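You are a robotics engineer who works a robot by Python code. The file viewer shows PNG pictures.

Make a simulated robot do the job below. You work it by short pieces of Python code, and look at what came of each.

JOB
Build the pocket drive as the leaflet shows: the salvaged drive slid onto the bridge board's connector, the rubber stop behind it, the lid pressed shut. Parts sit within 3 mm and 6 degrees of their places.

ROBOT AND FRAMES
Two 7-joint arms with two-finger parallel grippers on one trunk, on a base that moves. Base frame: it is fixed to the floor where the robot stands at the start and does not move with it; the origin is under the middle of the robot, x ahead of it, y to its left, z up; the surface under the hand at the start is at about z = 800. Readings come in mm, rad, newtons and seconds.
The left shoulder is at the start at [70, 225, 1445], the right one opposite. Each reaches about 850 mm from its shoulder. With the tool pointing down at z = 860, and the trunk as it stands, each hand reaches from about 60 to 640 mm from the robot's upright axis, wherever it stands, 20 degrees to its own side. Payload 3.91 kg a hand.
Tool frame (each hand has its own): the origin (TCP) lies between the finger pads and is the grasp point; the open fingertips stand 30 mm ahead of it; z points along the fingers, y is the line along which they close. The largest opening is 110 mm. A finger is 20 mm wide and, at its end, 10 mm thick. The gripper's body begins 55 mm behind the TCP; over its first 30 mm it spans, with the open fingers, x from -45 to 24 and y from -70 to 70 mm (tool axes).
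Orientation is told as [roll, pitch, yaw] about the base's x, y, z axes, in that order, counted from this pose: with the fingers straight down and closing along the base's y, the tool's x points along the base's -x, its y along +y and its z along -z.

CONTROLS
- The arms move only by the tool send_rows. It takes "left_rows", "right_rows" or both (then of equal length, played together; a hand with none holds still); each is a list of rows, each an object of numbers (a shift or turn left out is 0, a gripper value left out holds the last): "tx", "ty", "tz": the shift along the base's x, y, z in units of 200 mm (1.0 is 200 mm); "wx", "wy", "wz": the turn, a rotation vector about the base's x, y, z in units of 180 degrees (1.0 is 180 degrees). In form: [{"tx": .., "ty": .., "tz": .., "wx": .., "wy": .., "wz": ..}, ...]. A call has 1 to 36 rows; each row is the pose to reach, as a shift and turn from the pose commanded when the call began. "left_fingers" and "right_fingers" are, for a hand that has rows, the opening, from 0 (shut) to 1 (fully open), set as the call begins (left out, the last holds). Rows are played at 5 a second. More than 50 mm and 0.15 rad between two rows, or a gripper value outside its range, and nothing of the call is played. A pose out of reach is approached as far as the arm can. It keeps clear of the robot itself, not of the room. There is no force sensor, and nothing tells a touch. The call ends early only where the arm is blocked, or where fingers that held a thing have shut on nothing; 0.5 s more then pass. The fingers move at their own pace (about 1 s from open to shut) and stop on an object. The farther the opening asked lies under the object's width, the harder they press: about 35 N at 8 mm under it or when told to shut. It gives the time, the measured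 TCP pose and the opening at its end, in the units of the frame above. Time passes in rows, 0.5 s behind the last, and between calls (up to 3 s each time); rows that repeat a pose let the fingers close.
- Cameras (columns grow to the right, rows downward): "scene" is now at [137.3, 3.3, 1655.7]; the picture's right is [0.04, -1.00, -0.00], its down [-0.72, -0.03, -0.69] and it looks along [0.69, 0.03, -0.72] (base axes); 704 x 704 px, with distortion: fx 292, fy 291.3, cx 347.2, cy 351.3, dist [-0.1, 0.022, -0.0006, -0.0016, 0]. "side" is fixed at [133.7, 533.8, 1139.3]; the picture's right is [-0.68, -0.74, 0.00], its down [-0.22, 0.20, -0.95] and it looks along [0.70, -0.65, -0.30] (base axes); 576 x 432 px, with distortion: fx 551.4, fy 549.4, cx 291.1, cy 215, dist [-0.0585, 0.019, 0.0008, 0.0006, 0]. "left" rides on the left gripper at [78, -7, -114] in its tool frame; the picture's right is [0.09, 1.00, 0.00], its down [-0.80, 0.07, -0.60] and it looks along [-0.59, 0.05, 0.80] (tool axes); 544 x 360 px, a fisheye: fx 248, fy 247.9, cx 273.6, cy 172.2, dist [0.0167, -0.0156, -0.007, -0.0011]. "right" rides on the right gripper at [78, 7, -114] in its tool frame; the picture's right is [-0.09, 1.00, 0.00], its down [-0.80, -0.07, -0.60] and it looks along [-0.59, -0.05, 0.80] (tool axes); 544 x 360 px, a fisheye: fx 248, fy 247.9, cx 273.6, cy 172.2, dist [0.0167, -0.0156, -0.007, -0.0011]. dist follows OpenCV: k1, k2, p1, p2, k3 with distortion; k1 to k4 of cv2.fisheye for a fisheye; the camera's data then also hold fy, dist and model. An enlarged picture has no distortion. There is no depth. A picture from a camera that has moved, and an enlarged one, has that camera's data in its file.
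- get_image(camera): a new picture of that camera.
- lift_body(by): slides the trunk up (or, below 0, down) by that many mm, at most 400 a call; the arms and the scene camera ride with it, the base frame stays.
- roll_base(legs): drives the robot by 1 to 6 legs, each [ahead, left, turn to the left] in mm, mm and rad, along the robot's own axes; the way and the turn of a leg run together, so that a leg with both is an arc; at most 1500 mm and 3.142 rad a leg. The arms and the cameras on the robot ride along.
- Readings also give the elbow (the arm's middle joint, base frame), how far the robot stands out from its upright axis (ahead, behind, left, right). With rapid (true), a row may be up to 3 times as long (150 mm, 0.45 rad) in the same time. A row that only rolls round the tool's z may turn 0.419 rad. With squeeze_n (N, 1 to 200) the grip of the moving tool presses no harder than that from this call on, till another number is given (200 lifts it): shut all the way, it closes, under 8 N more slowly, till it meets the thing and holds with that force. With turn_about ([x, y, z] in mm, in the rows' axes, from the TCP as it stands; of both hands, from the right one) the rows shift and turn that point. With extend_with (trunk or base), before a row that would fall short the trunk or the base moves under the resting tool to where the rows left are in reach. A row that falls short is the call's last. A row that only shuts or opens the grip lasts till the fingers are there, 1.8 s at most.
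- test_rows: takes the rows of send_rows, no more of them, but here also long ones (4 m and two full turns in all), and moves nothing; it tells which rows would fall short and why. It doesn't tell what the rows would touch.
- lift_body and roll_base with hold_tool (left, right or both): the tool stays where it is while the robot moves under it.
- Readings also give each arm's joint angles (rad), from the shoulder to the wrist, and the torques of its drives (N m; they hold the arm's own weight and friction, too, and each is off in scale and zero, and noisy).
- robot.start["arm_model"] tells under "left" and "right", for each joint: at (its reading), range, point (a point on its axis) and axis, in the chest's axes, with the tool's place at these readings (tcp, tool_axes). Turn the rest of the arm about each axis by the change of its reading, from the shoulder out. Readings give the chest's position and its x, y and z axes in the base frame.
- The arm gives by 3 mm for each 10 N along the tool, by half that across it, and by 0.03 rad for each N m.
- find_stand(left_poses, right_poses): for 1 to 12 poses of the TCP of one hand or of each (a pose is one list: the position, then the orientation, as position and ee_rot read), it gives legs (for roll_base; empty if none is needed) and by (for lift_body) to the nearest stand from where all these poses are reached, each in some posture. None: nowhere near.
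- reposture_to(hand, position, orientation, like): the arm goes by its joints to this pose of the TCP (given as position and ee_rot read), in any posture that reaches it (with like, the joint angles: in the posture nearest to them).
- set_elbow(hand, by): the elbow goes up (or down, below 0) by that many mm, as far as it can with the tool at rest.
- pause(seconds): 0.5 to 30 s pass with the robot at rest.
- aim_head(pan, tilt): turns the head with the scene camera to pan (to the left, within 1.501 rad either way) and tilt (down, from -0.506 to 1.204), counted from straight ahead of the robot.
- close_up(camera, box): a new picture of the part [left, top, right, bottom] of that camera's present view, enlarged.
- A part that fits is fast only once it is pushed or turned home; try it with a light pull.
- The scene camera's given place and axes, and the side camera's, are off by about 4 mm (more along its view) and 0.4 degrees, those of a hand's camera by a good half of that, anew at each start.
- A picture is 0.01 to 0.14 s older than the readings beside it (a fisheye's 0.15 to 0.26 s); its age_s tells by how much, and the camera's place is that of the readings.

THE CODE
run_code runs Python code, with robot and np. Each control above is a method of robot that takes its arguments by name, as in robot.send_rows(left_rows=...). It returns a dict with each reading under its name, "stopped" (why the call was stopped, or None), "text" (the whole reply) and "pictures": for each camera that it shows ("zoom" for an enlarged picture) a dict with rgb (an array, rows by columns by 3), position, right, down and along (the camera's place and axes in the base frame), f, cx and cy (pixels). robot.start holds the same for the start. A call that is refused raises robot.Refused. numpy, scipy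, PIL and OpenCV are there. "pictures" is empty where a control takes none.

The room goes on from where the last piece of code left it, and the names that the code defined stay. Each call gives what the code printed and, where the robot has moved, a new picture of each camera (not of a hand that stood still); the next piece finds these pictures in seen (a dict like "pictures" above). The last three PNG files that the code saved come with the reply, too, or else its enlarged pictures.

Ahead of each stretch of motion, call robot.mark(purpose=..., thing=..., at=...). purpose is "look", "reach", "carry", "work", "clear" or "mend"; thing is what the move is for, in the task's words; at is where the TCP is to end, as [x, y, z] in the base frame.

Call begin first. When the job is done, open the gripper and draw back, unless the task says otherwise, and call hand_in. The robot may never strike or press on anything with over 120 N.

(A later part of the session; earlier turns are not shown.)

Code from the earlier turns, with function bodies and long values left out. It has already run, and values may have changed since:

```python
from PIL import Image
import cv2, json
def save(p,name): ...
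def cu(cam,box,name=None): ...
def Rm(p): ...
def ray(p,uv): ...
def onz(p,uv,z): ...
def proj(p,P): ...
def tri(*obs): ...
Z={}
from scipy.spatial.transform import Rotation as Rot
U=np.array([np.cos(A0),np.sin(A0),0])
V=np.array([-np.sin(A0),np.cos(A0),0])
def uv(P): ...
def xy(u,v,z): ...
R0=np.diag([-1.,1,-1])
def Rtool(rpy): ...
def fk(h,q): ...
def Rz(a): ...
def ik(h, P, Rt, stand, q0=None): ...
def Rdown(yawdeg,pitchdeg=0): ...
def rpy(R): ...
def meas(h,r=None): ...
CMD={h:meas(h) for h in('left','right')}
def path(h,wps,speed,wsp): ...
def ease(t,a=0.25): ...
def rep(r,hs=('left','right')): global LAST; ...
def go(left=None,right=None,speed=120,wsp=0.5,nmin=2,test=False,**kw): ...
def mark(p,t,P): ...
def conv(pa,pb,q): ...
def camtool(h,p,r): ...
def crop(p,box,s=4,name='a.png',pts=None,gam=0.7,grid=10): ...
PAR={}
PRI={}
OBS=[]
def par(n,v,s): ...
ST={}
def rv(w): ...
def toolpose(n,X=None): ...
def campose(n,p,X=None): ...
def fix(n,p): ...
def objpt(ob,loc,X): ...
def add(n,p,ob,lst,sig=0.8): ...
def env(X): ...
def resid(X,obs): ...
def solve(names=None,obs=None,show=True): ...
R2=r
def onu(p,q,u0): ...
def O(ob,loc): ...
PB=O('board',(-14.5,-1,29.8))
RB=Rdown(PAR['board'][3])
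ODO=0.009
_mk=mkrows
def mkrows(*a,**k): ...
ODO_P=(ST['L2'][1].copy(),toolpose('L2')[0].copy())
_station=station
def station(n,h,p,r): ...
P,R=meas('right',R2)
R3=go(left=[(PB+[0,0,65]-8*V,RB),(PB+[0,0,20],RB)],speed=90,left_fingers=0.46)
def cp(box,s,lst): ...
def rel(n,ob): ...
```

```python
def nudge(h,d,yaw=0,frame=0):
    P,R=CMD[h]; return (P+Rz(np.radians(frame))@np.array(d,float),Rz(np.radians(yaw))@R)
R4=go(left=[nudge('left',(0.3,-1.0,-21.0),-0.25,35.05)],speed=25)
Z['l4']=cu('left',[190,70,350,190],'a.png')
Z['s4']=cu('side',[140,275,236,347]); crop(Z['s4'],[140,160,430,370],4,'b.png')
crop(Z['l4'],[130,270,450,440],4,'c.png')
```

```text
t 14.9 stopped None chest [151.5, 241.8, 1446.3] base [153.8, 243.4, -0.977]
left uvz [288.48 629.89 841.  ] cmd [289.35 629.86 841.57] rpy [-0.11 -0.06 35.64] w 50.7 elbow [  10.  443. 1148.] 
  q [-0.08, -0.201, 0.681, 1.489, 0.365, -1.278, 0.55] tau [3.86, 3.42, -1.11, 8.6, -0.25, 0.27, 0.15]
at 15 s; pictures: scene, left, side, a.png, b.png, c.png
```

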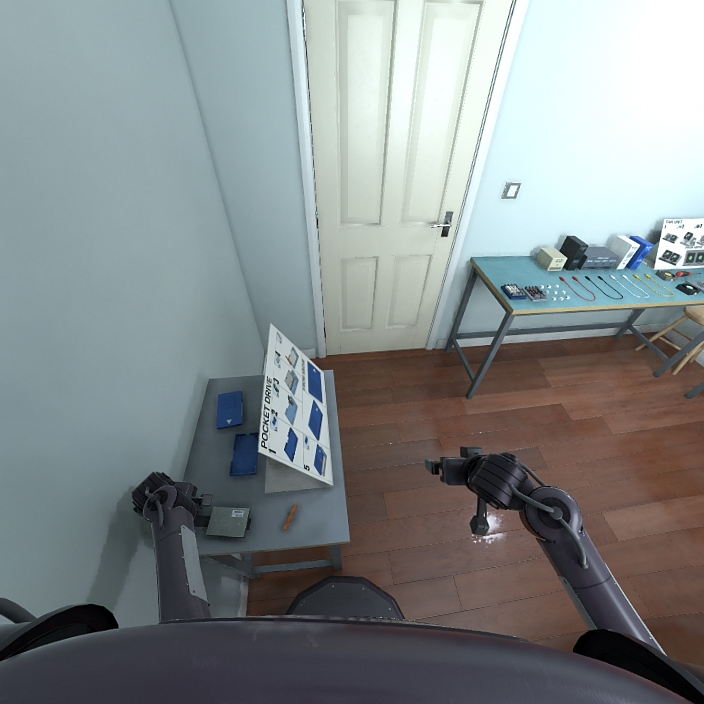

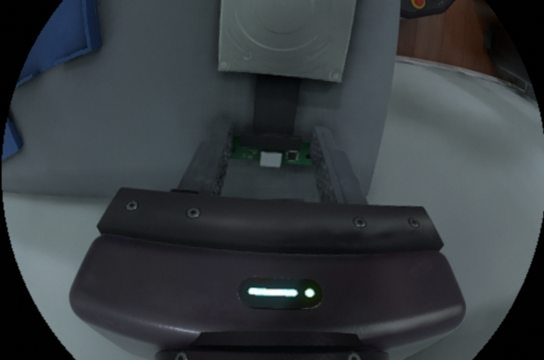

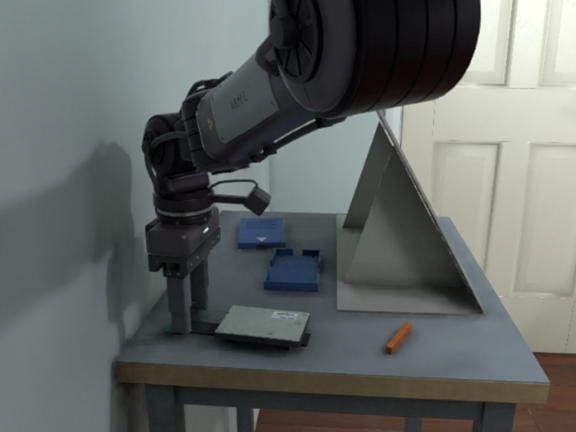

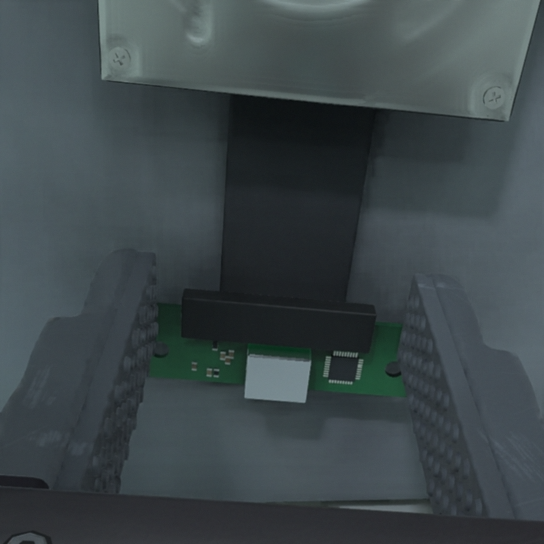

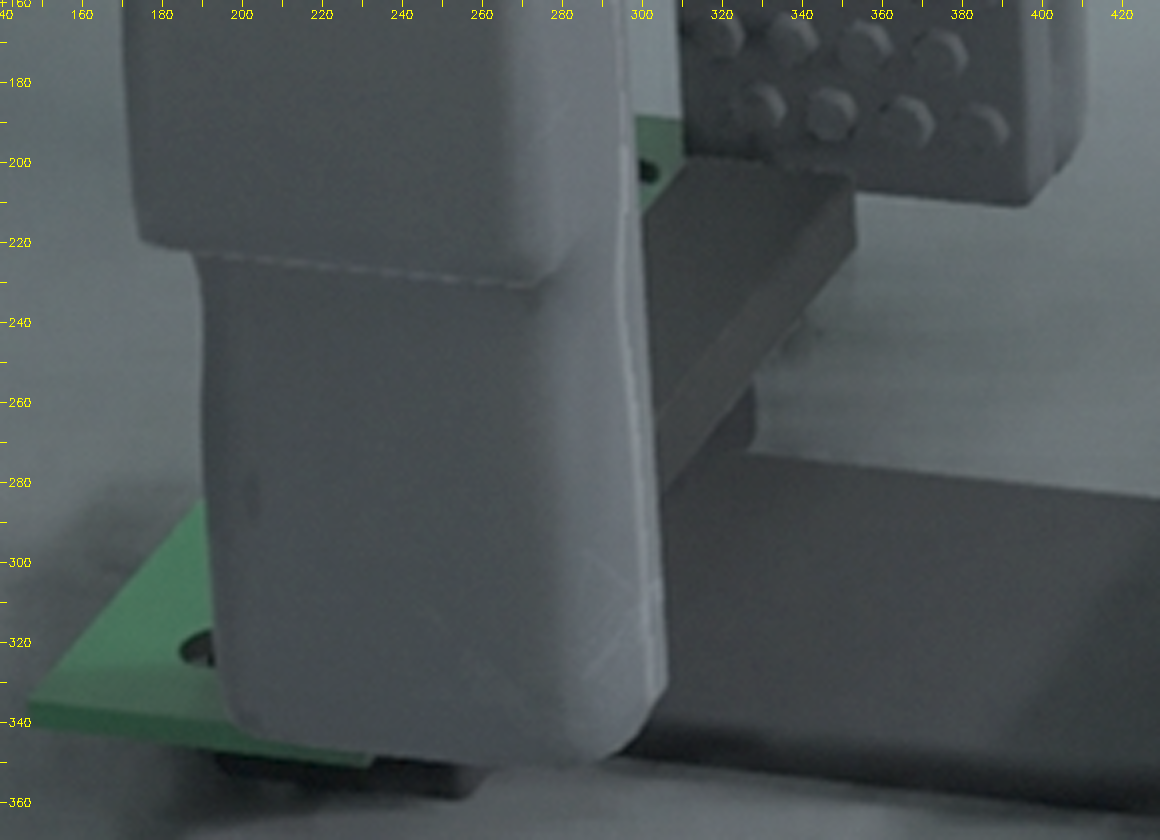

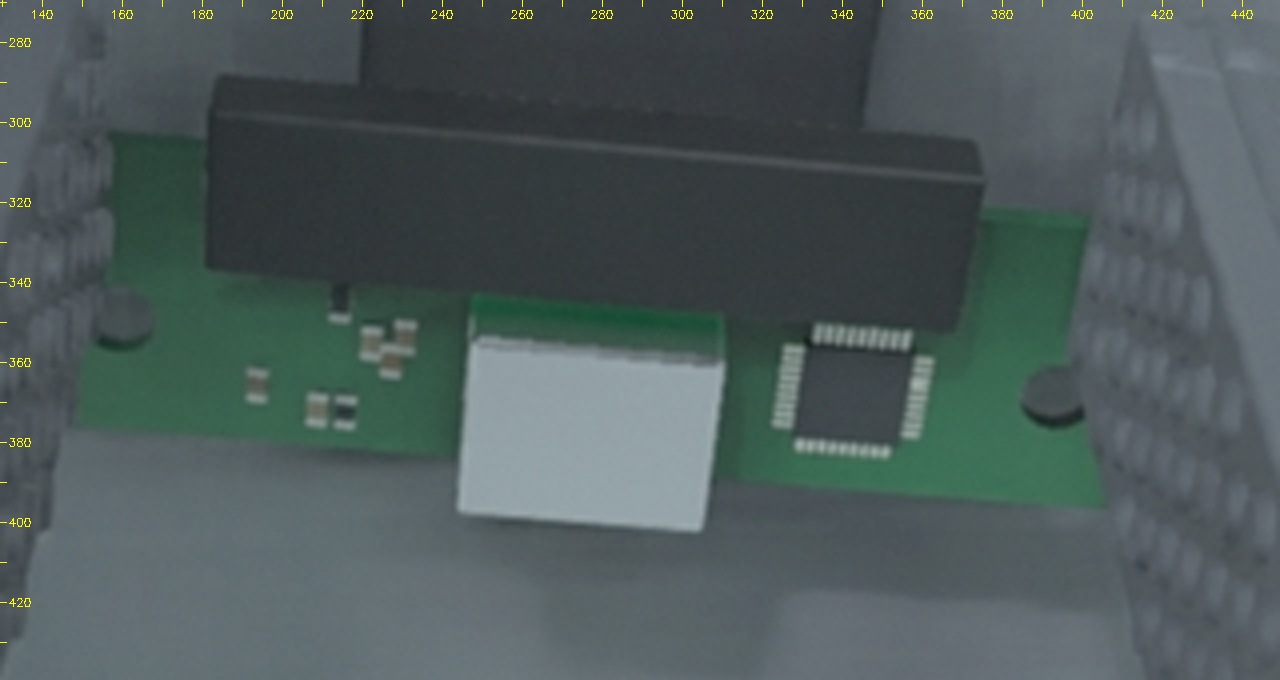

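```python
station('L4','left',Z['l4'],R4)
add('L4',Z['l4'],'board',cp([130,270],4,[('0,-py,0',(119,319)),('0,py,0',(1057,398)),('c1,-cw+c0,ch',(209,109)),('c1,cw+c0,ch',(985,181)),('c2,-cw+c0,ch',(205,268)),('c2,cw+c0,ch',(957,335)),('u1,-uw,uh',(471,341)),('u1,uw,uh',(726,362)),('u2,-uw,uh',(457,512)),('u2,uw,uh',(703,533)),('c1,-cw+c0,0',(218,73)),('c1,cw+c0,0',(976,141))]),0.6)
add('L4',Z['l4'],'drive',[('*pA,0',(120,57.5)),('*pF,0',(494,97.5)),('dl,-dw,0',(101.5,79.5)),('dl,dw,0',(508.5,121))],1)
add('side',Z['s4'],'L4',cp([140,160],4,[('fw,-25.35,tip',(1026,208))]),1)
solve(['st_L4']); rel('L4','board'); print(uv(toolpose('L3')[0]),uv(toolpose('L4')[0]))
def fkw(h,r):
    p,R,_=fk(h,r[h+'_joint angles']); A=np.array(r['chest axes']).T; return A@p+r['chest position'],A@R
print(uv(fkw('left',R3)[0]),uv(fkw('left',R4)[0]))
def jac(h,r):
    q=np.array(r[h+'_joint angles']); A=np.array(r['chest axes']).T; p0,R0_,_=fk(h,q); J=[]
    for i in range(7):
        dq=np.zeros(7);dq[i]=1e-4; p,R,_=fk(h,q+dq); J.append(np.r_[A@((p+R@[0,0,30])-(p0+R0_@[0,0,30]))/1e-4/1000,A@Rot.from_matrix(R@R0_.T).as_rotvec()/1e-4])
    return np.array(J)
def force(h,r,r0):
    dt=np.array(r[h+'_joint torques'])-r0[h+'_joint torques']; w=1/np.array([.3,.3,.3,.3,.08,.08,.08])
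    F=np.linalg.lstsq(jac(h,r)[:,:3]*w[:,None],-dt*w,rcond=None)[0]; print('force on',h,'(u,v,z) N',uv(F).round(1),'dtau',dt)
force('left',R4,R3)
```

```text
rms 0.5954053275864919
 big L1 L1 fw,-30.8,tip [5.98 0.19]
 big L1 L1 -fw,30.8,tip [-5.9  -1.22]
st_L4 [-0.25  2.34  1.79 -0.56  0.06  7.09] +-[0.07 0.07 0.13 1.44 1.42 1.27]
tip in board [-13.73  -0.42   0.53] rpy [-0.1  -0.05  0.41]
[287.28 629.31 864.42] [287.86 630.11 843.  ]
[284.13 630.79 865.35] [284.54 631.9  844.02]
force on left (u,v,z) N [-3.1 -0.   8.1] dtau [ 0.48 -0.28 -0.77 -2.69 -0.31  0.32  0.05]
at 15 s; pictures: none, as the robot has not moved
```

```python
def rowsto(h,w,n=1):
    d=Rz(ODO)@(w[0]-CMD[h][0])/200; o=Rz(ODO)@Rot.from_matrix(w[1]@CMD[h][1].T).as_rotvec()/np.pi
    return [dict(zip(('tx','ty','tz','wx','wy','wz'),map(float,np.r_[d,o])))]*n
def grip(h,f,w=None,n=1,**kw):
    w=w or CMD[h]; r=robot.send_rows(**{h+'_rows':rowsto(h,w,n),h+'_fingers':f},**kw); CMD[h]=w; rep(r,[h]); return r
R5=grip('left',0.0,nudge('left',(0,-0.3,0.6),-0.2,35.05),n=5,squeeze_n=25)
force('left',R5,R3)
Z['l5']=cu('left',[190,70,350,190],'a.png')
Z['s5']=cu('side',[140,275,236,347]); crop(Z['s5'],[130,160,430,370],4,'b.png')
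```

```text
t 16.0 stopped None chest [151.6, 241.5, 1446.2] base [153.8, 243.4, -0.977]
left uvz [288.83 631.46 841.2 ] cmd [289.65 629.82 842.17] rpy [ 0.17 -0.06 34.95] w 39.3 elbow [   8.  441. 1148.] 
  q [-0.08, -0.195, 0.67, 1.485, 0.368, -1.281, 0.55] tau [3.8, 4.2, 0.37, 10.37, 0.01, 0.25, 0.03]
force on left (u,v,z) N [-1.2 -1.2  3.1] dtau [ 0.42  0.5   0.71 -0.92 -0.05  0.3  -0.07]
at 16 s; pictures: scene, left, side, a.png, b.png
```

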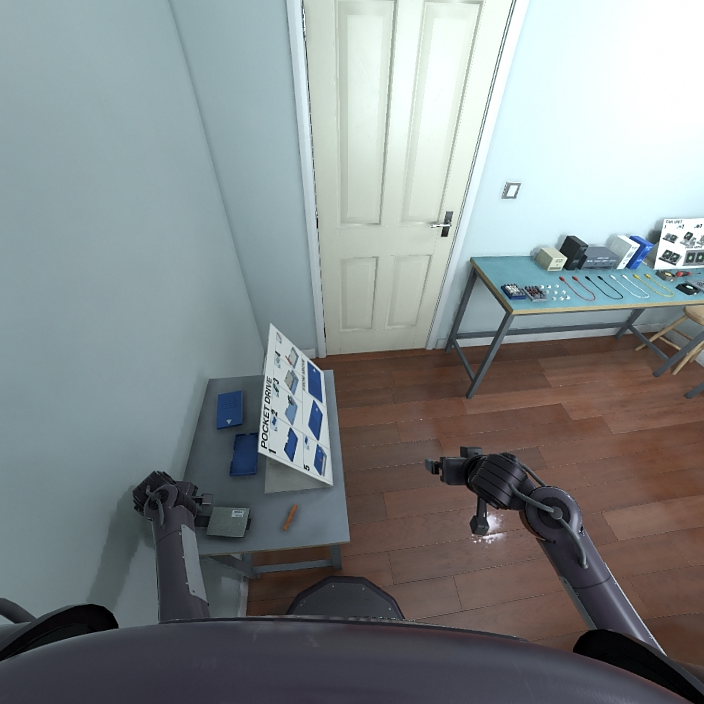

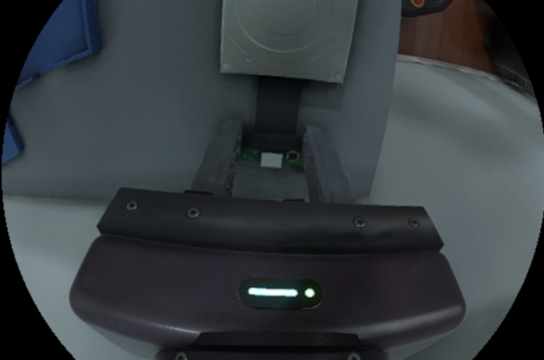

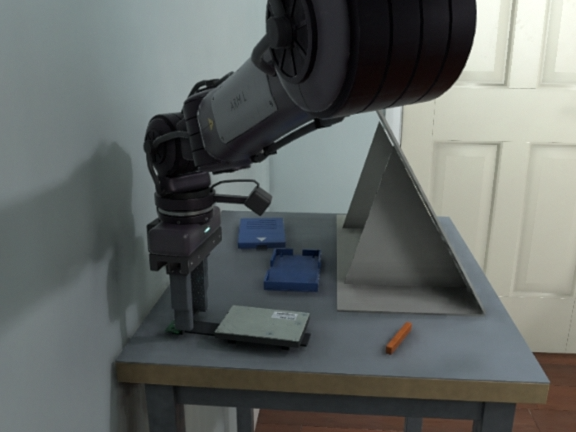

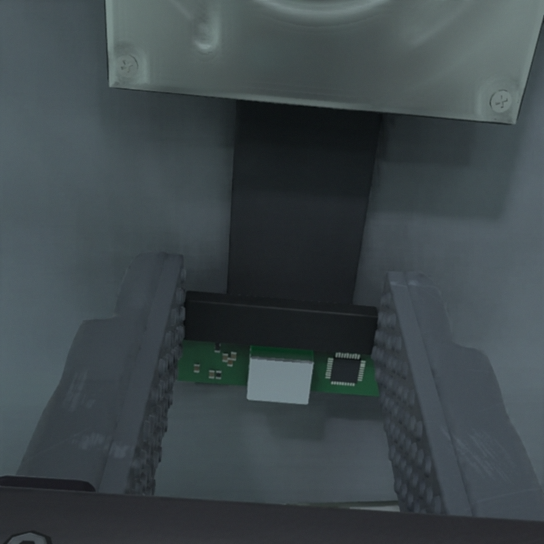

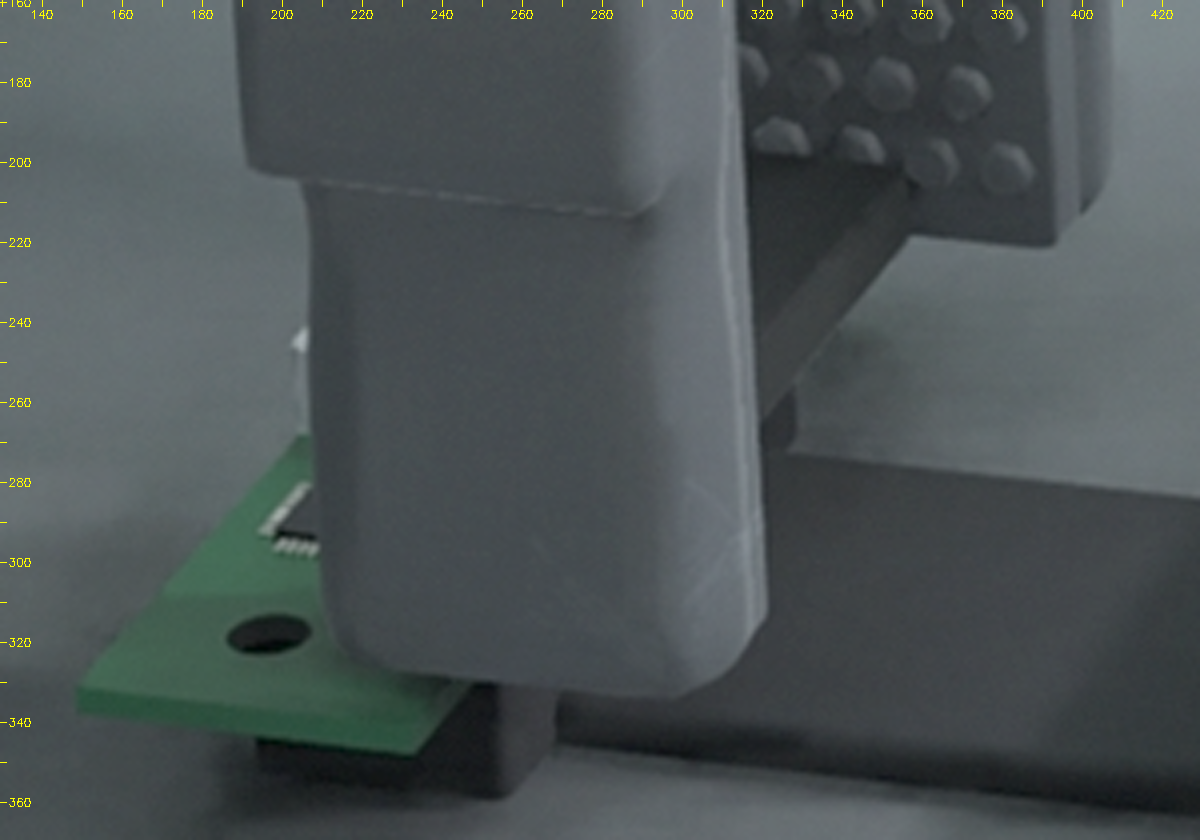

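```python
E=env(PAR)
PS=O('shell',(E['px']-14.2,-0.9,E['fl']+E['bt']+29.9)); RS=Rdown(PAR['shell'][2]); print(uv(PS))
P0,R0c=CMD['left']
wp=[(P0+[0,0,22],R0c),(P0+[0,0,45]+25*U-22*V,Rdown(26)),(PS+[0,0,42]-30*U+8*V,Rdown(-42)),(PS+[0,0,20],RS)]
go(left=wp+[(PS-[0,0,6],RS)],test=True)
STAND=(153.8,243.4,-0.977,1446); q=np.array(R5['left_joint angles'])
for P,R in wp+[(PS,RS)]:
    q,e,pts=ik('left',P,R,STAND,q); print(q,round(e,1),uv(pts[3]).round(),uv(pts[4]).round())
```

```text
[510.27 517.75 836.22]
every row is in reach
[-0.13 -0.19  0.62  1.58  0.4  -1.35  0.55] 0.0 [  -1.  447. 1147.] [ 243.  573. 1070.]
[-0.14 -0.14  0.49  1.63  0.39 -1.43  0.54] 0.0 [  -3.  462. 1145.] [ 260.  557. 1088.]
[ 0.29  0.07  0.21  1.06 -0.03 -1.36  0.05] 0.0 [ 133.  500. 1163.] [ 407.  522. 1084.]
[ 0.45  0.1   0.16  0.77 -0.06 -1.23  0.  ] 0.0 [ 178.  503. 1185.] [ 440.  518. 1071.]
[ 0.5   0.11  0.16  0.63 -0.05 -1.15 -0.  ] 0.0 [ 191.  503. 1193.] [ 442.  518. 1057.]
at 16 s; pictures: scene, side
```

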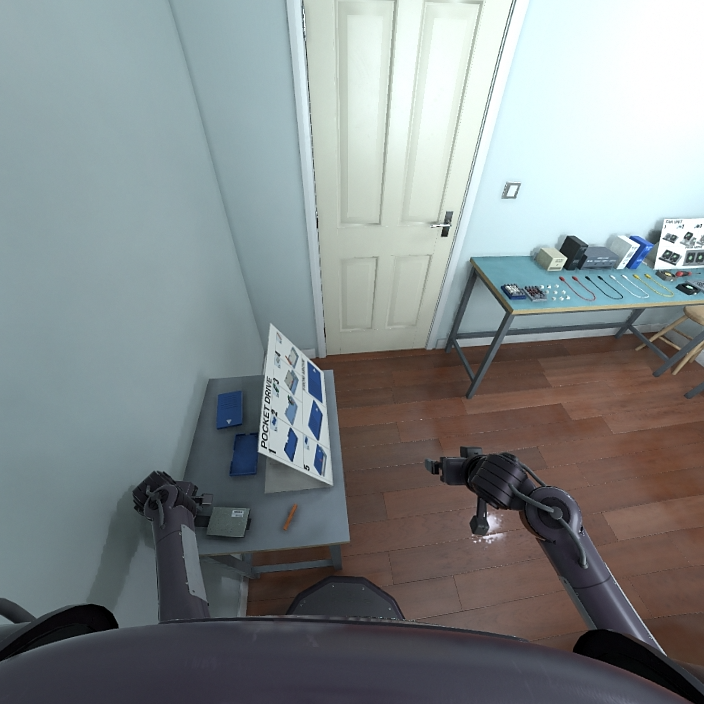

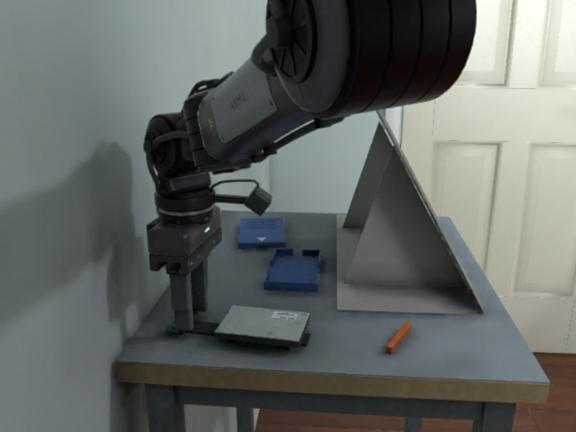

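```python
mark('carry','bridge board',PS)
R6=go(left=wp,speed=85,wsp=0.5)
Z['l6']=cu('left',[180,10,370,200],'a.png')
Z['l6b']=cu('left',[205,85,340,200],'b.png')
Z['s6']=cu('side',[245,228,341,300]); crop(Z['s6'],[100,20,480,390],3,'c.png')
```

```text
t 20.5 stopped None chest [152.9, 240.0, 1444.7] base [153.8, 243.4, -0.977]
left uvz [509.53 520.84 855.8 ] cmd [510.27 517.75 856.22] rpy [  0.     0.   -47.27] w 39.3 elbow [ 175.  505. 1188.] 
  q [0.452, 0.115, 0.171, 0.768, -0.082, -1.227, 0.026] tau [9.91, 4.14, 0.76, 10.29, -0.13, -0.01, 0.09]
at 21 s; pictures: scene, left, side, a.png, b.png, c.png
```

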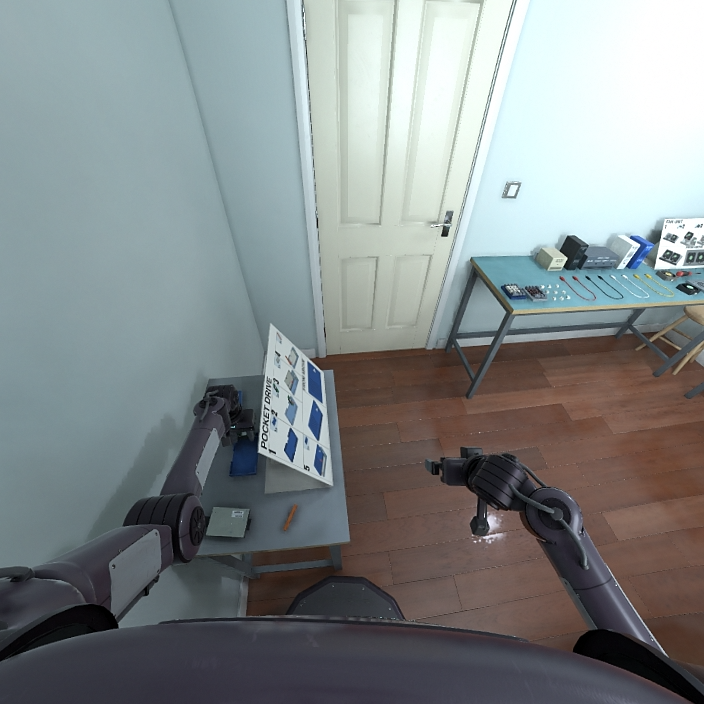

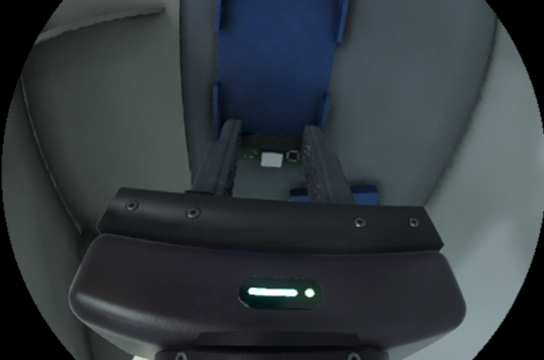

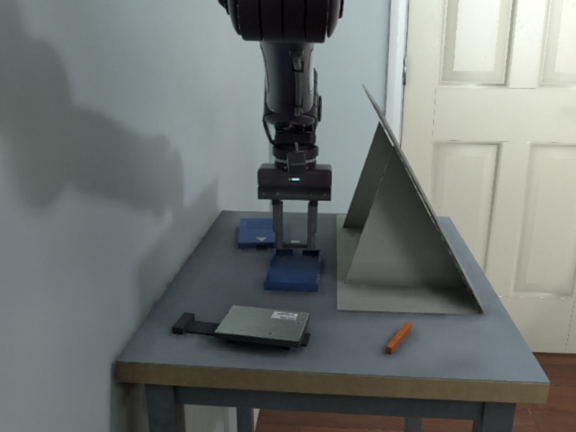

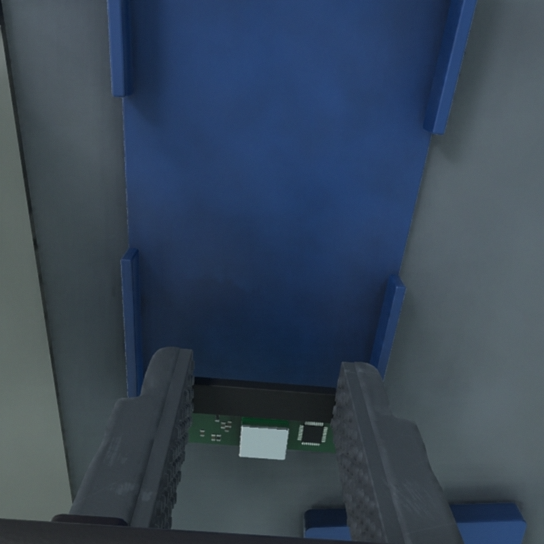

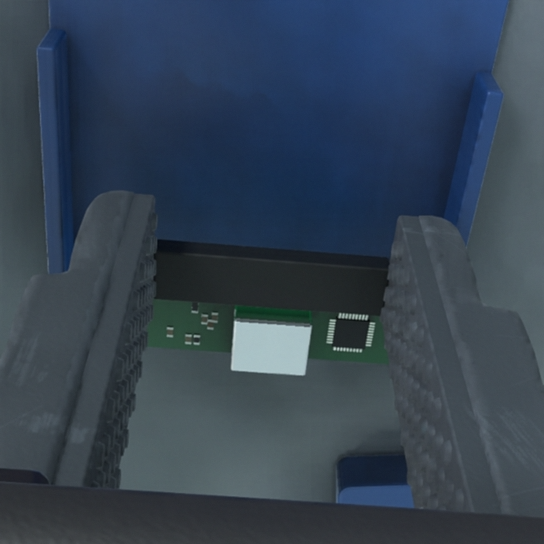

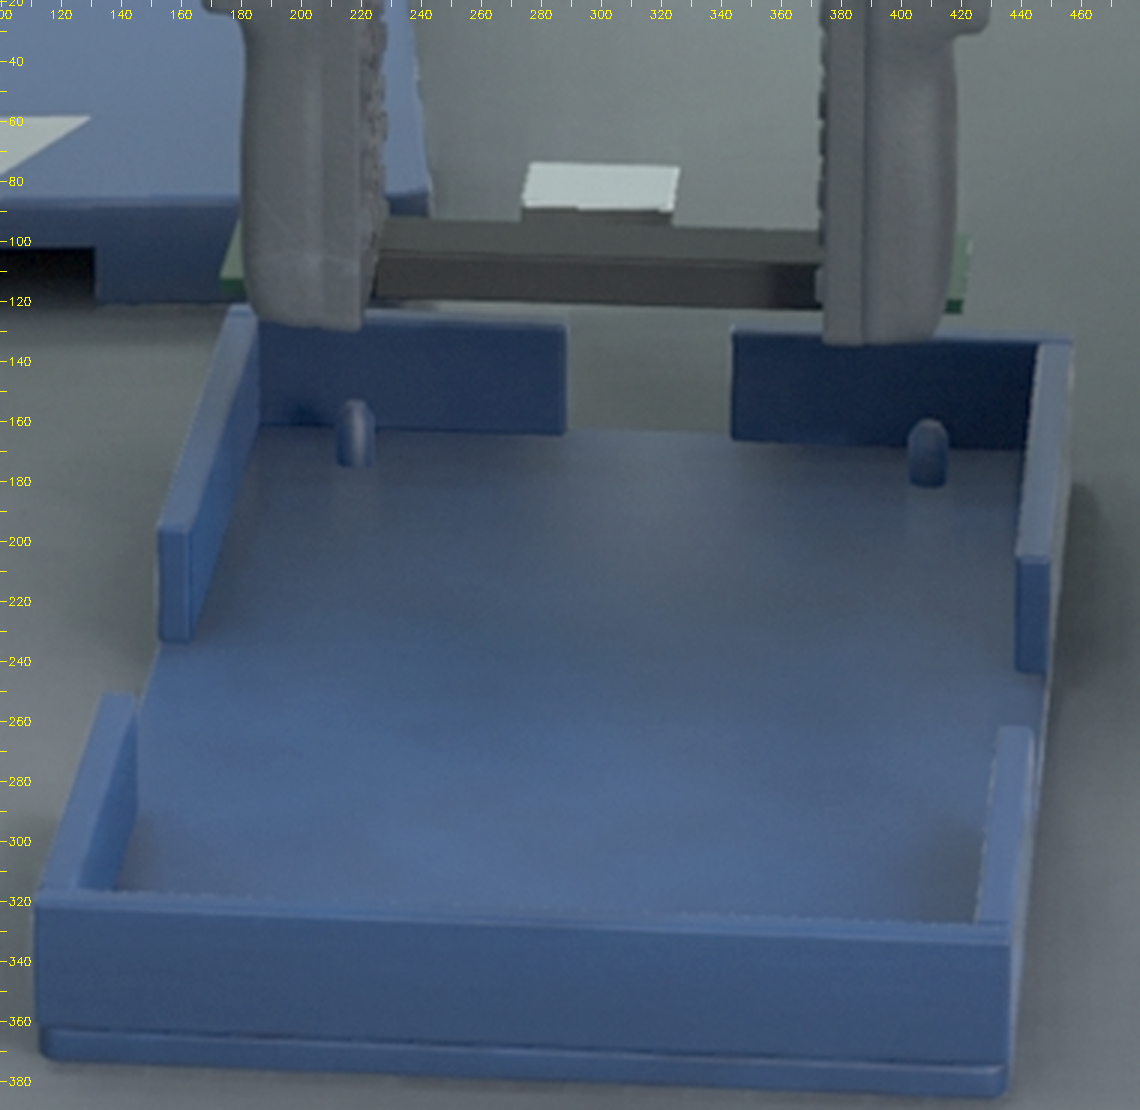

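```python
_objpt=objpt
def objpt(ob,loc,X):
    if isinstance(ob,tuple):
        P,R=toolpose(ob[0],X); a=X[ob[1]]; return P+R@R0@(a[:3]+rv(np.radians(a[3:])*1000)@loc)
    return _objpt(ob,loc,X)
def pix(n,p,ob,c,X,E,cc):
    if n not in cc: cc[n]=campose(n,p,X)
    Pc,Rc=cc[n]; x=Rc.T@(objpt(ob,np.array(eval(c,{},E),float),X)-Pc)
    return np.array([p['f']*x[0]/x[2]+p['cx'],p['f']*x[1]/x[2]+p['cy']])
def resid(X,obs):
    E=env(X); out=[]; cc={}
    for n,p,ob,e,c,q,sig in obs:
        if isinstance(c,tuple):
            a=pix(n,p,ob,c[0],X,E,cc); b=pix(n,p,ob,c[1],X,E,cc); t=(b-a)/np.linalg.norm(b-a); out.append((q-a)@np.array([-t[1],t[0]])/sig)
        else: out.append((pix(n,p,ob,c,X,E,cc)-q)/sig)
    return np.array(out)
from scipy.ndimage import map_coordinates,gaussian_filter1d
def C(e): return compile('('+e+')','e','eval')
def edges(n,p,ob,lst,rng=4,sig=0.5,keep=True):
    E=env(PAR); im=(p['rgb']/255.)**0.7*255; out=[]
    for it in lst:
        ea,eb=it[:2]; s0,s1=it[2] if len(it)>2 else (0.1,0.9)
        a=pix(n,p,ob,C(ea),PAR,E,{}); b=pix(n,p,ob,C(eb),PAR,E,{}); Ln=np.linalg.norm(b-a); t=(b-a)/Ln; nn=np.array([-t[1],t[0]])
        S=a+np.linspace(s0,s1,max(6,int(Ln*(s1-s0))))[:,None]*(b-a)
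        S=S[(S[:,0]>rng+2)&(S[:,1]>rng+2)&(S[:,0]<im.shape[1]-rng-3)&(S[:,1]<im.shape[0]-rng-3)]
        if len(S)<6: continue
        off=np.arange(-rng-2,rng+2.01,0.1); qs=[]
        for part in np.array_split(S,2):
            G=part[:,None,:]+off[None,:,None]*nn
            pr=np.stack([map_coordinates(im[...,k],[G[...,1],G[...,0]],order=1).mean(0) for k in range(3)],1)
            g=np.linalg.norm(gaussian_filter1d(pr,6,axis=0,order=1),axis=1); g[np.abs(off)>rng]=0
            qs.append(part.mean(0)+off[g.argmax()]*nn)
        out.append((n,p,ob,ea+' | '+eb,(C(ea),C(eb)),np.array(qs),sig))
    if keep: OBS.extend(out)
    return out
def overlay(n,p,items,box,s,name,gam=0.7):
    crop(p,box,s,name,gam=gam); im=np.array(Image.open(name)); E=env(PAR)
    for ob,lst in items:
        for it in lst:
            a,b=[(pix(n,p,ob,C(e),PAR,E,{})-box[:2]+.5)*s for e in it[:2]]
            for k in np.linspace(0,1,max(2,int(np.linalg.norm(b-a)/7))):
                q=a+k*(b-a); cv2.circle(im,(int(q[0]),int(q[1])),1,(255,60,60),-1)
    Image.fromarray(im).save(name)
def box3(x0,x1,y0,y1,z0,z1,vert=True):
    c=[(x0,y0),(x1,y0),(x1,y1),(x0,y1)]
    return [('%s,%s,%s'%(*c[i],z1),'%s,%s,%s'%(*c[(i+1)%4],z1)) for i in range(4)]+([('%s,%s,%s'%(*k,z0),'%s,%s,%s'%(*k,z1)) for k in c] if vert else [])
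SHELL=sum([box3(a,b,c,d,'fl','H') for a,b,c,d in [(0,'n1','Wh-t','Wh'),(0,'n1','-Wh','t-Wh'),('n2','L','Wh-t','Wh'),('n2','L','-Wh','t-Wh'),(0,'t','-Wh','Wh'),('L-t','L','g','Wh'),('L-t','L','-Wh','-g')]],[])+[('px,py,fl','px,py,ph'),('px,-py,fl','px,-py,ph')]
BOARD=box3('b1','b2','-bw','bw','-bt',0)+box3('c1','c2','c0-cw','c0+cw',0,'ch')+box3('u1','u2','-uw','uw',0,'uh')
station('L6','left',Z['l6'],R6); PRI['st_L6'][1][:]=[3,3,1,1.5,1.5,5]
par('hb',[14.2,1,-30,0,0,0],[1,1,.5,1,2,1])
crop(Z['l6b'],[130,225,410,390],4,'a.png')
crop(Z['l6'],[95,60,465,320],3,'b.png')
Z['l6c']=cu('left',[190,0,370,40],'c.png')
```

```text
at 21 s; pictures: a.png, b.png, c.png
```

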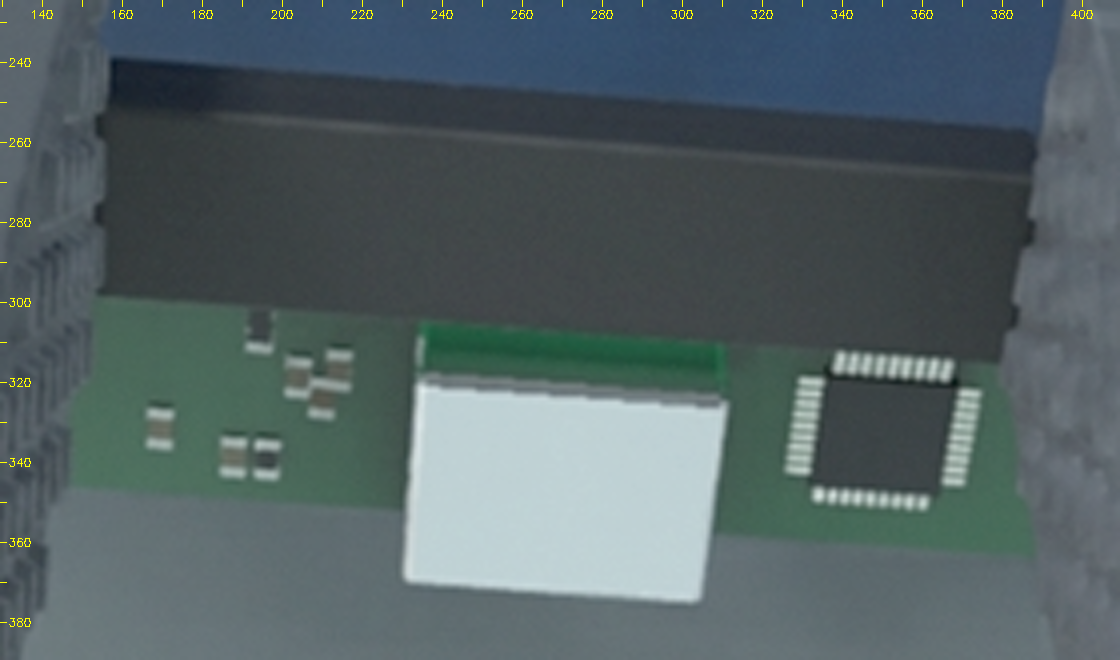

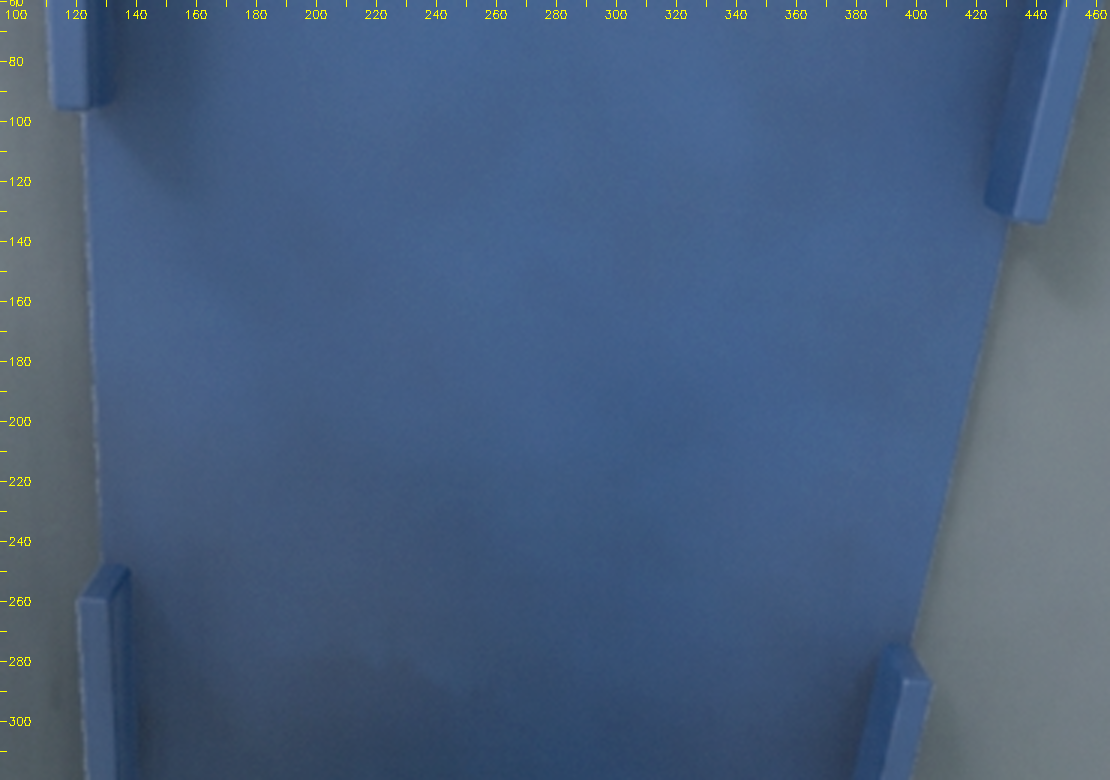

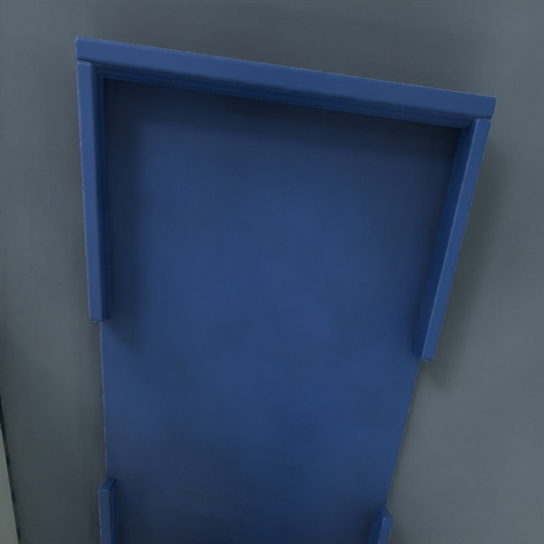

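```python
add('L6',Z['l6b'],('L6','hb'),cp([130,225],4,[('u1,-uw,uh',(416,376)),('u1,uw,uh',(729,400)),('u2,-uw,uh',(402,581)),('u2,uw,uh',(701,603))]),0.8)
add('L6',Z['l6'],'shell',cp([95,60],3,[('n1,-Wh,H',(52,107)),('n1,t-Wh,H',(89,111)),('n1,Wh,H',(1047,225)),('n1,Wh-t,H',(1011,221)),('n2,-Wh,H',(76,596)),('n2,t-Wh,H',(109,599)),('n2,t-Wh,fl',(130,565)),('n2,Wh,H',(934,682)),('n2,Wh-t,H',(902,679)),('n2,Wh-t,fl',(883,642))]),0.7)
add('L6',Z['l6c'],'shell',[('0,-Wh,H',(75,37)),('0,Wh,H',(497,98))],1)
add('side',Z['s6'],('L6','hb'),cp([100,20],3,[('u1,uw,uh',(521,207)),('u1,-uw,uh',(674,211)),('u2,uw,uh',(529,162)),('u2,-uw,uh',(681,167)),('b1,bw,0',(220,277)),('b1,bw,-bt',(220,295)),('b1,-bw,-bt',(964,314)),('b1,-bw,0',(964,297))]),0.7)
solve(['st_L6','hb'])
HB=[('b2,-bw,0','b2,bw,0',(0.2,0.37)),('b2,-bw,0','b2,bw,0',(0.62,0.78)),('c2,-cw,ch','c2,cw,ch',(0.02,0.12)),('c2,-cw,ch','c2,cw,ch',(0.35,0.7)),('c1,-cw,0','c1,cw,0'),('u1,uw,uh','u2,uw,uh'),('u1,-uw,uh','u2,-uw,uh'),('u2,uw,uh','u2,-uw,uh')]
edges('L6',Z['l6b'],('L6','hb'),HB); edges('L4',Z['l4'],'board',HB); edges('L3',Z['l3'],'board',HB); edges('L1',Z['l1_board'],'board',HB)
SO=[('0,-Wh,H','0,Wh,H'),('0,-Wh,H','n1,-Wh,H'),('0,Wh,H','n1,Wh,H'),('n1,Wh,fl','n2,Wh,fl',(.2,.9)),('n1,-Wh,fl','n2,-Wh,fl',(.2,.9))]
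edges('L6',Z['l6c'],'shell',SO); edges('L6',Z['l6b'],'shell',[('n2,Wh,H','L,Wh,H',(.05,.5)),('n2,-Wh,H','L,-Wh,H',(.05,.7))])
edges('L1',Z['l1_shell'],'shell',[('L,-Wh,H','L,-g,H'),('L,Wh,H','L,g,H'),('L-t,-Wh,H','L-t,-g,H',(.2,.9)),('L-t,Wh,H','L-t,g,H',(.2,.9)),('0,-Wh,H','0,Wh,H'),('t,-Wh,H','t,Wh,H'),('n2,Wh,H','L,Wh,H'),('n2,-Wh,H','L,-Wh,H')],rng=1.6,sig=0.4)
edges('side',Z['s6'],('L6','hb'),[('c1,-cw,0','c1,cw,0',(.1,.6)),('c2,-cw,ch','c2,cw,ch',(.03,.3))],rng=3)
solve(show=['c_left','zt','shell','hb','st_L6','L','Wh','H','t','fl','n1','n2','px','py','ph','b1','b2','c1','dl','dw'])
def relo(ob,ref,loc=(0,0,0)):
    def fr(o):
        p=O(o,(0,0,0)); return p,np.array([O(o,e)-p for e in np.eye(3)]).T
    (pa,Ra),(pb,Rb)=fr(ob),fr(ref); d=Rb.T@(pa+Ra@np.array(loc,float)-pb); a=Rot.from_matrix(Rb.T@Ra).as_euler('xyz',degrees=True); print(ob,'in',ref,d,a); return d,a
relo(('L6','hb'),'shell')
overlay('L1',Z['l1_shell'],[('shell',SHELL)],[205,355,395,510],6,'a.png')
overlay('side',Z['s6'],[('shell',SHELL),(('L6','hb'),BOARD)],[140,60,470,260],4,'b.png')
crop(Z['l6c'],[60,25,200,125],8,'c.png',gam=.5)
```

```text
rms 0.5883015548604849
 big L1 L1 fw,-30.8,tip [5.98 0.19]
 big L1 L1 -fw,30.8,tip [-5.9  -1.22]
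st_L6 [2.08 3.52 0.98 0.42 0.19 8.21] +-[0.08 0.08 0.16 1.42 1.41 0.93]; hb [ 13.79   0.91 -30.03  -0.12   1.2    0.16] +-[0.18 0.06 0.23 0.25 0.56 0.38]
rms 0.7339299968164675
 big L1 L1 fw,-30.8,tip [6.35 0.48]
 big L1 L1 -fw,30.8,tip [-5.97 -1.27]
 big side L3 fw,-25.35,tip [-2.42 -1.62]
 big L4 board b2,-bw,0 | b2,bw,0 [-3.76  0.22]
 big L3 board b2,-bw,0 | b2,bw,0 [ 0.17 -3.75]
c_left [ 0.72  1.2   3.04 -0.31 -0.05 -0.96] +-[0.29 0.32 0.39 1.47 1.57 1.4 ]; zt [801.62] +-[0.57]; shell [655.26  49.41 -48.  ] +-[0.58 0.57 0.1 ]; hb [ 13.86   0.91 -30.1   -0.23   1.75  -0.01] +-[0.21 0.12 0.36 0.23 0.3  0.24]; st_L6 [ 1.98  3.07  0.56  0.02 -0.67  6.78] +-[0.71 0.63 0.44 1.36 1.41 1.46]; L [131.81] +-[0.36]; Wh [38.18] +-[0.09]; H [13.37] +-[0.16]; t [2.85] +-[0.06]; fl [2.78] +-[0.16]; n1 [41.91] +-[0.13]; n2 [77.77] +-[0.2]; px [121.02] +-[0.49]; py [25.73] +-[0.07]; ph [8.74] +-[0.28]; b1 [-10.73] +-[0.11]; b2 [7.14] +-[0.07]; c1 [-15.26] +-[0.07]; dl [49.32] +-[0.13]; dw [34.35] +-[0.09]
('L6', 'hb') in shell [119.11   3.74  24.6 ] [-0.18  1.63  0.56]
at 21 s; pictures: a.png, b.png, c.png
```

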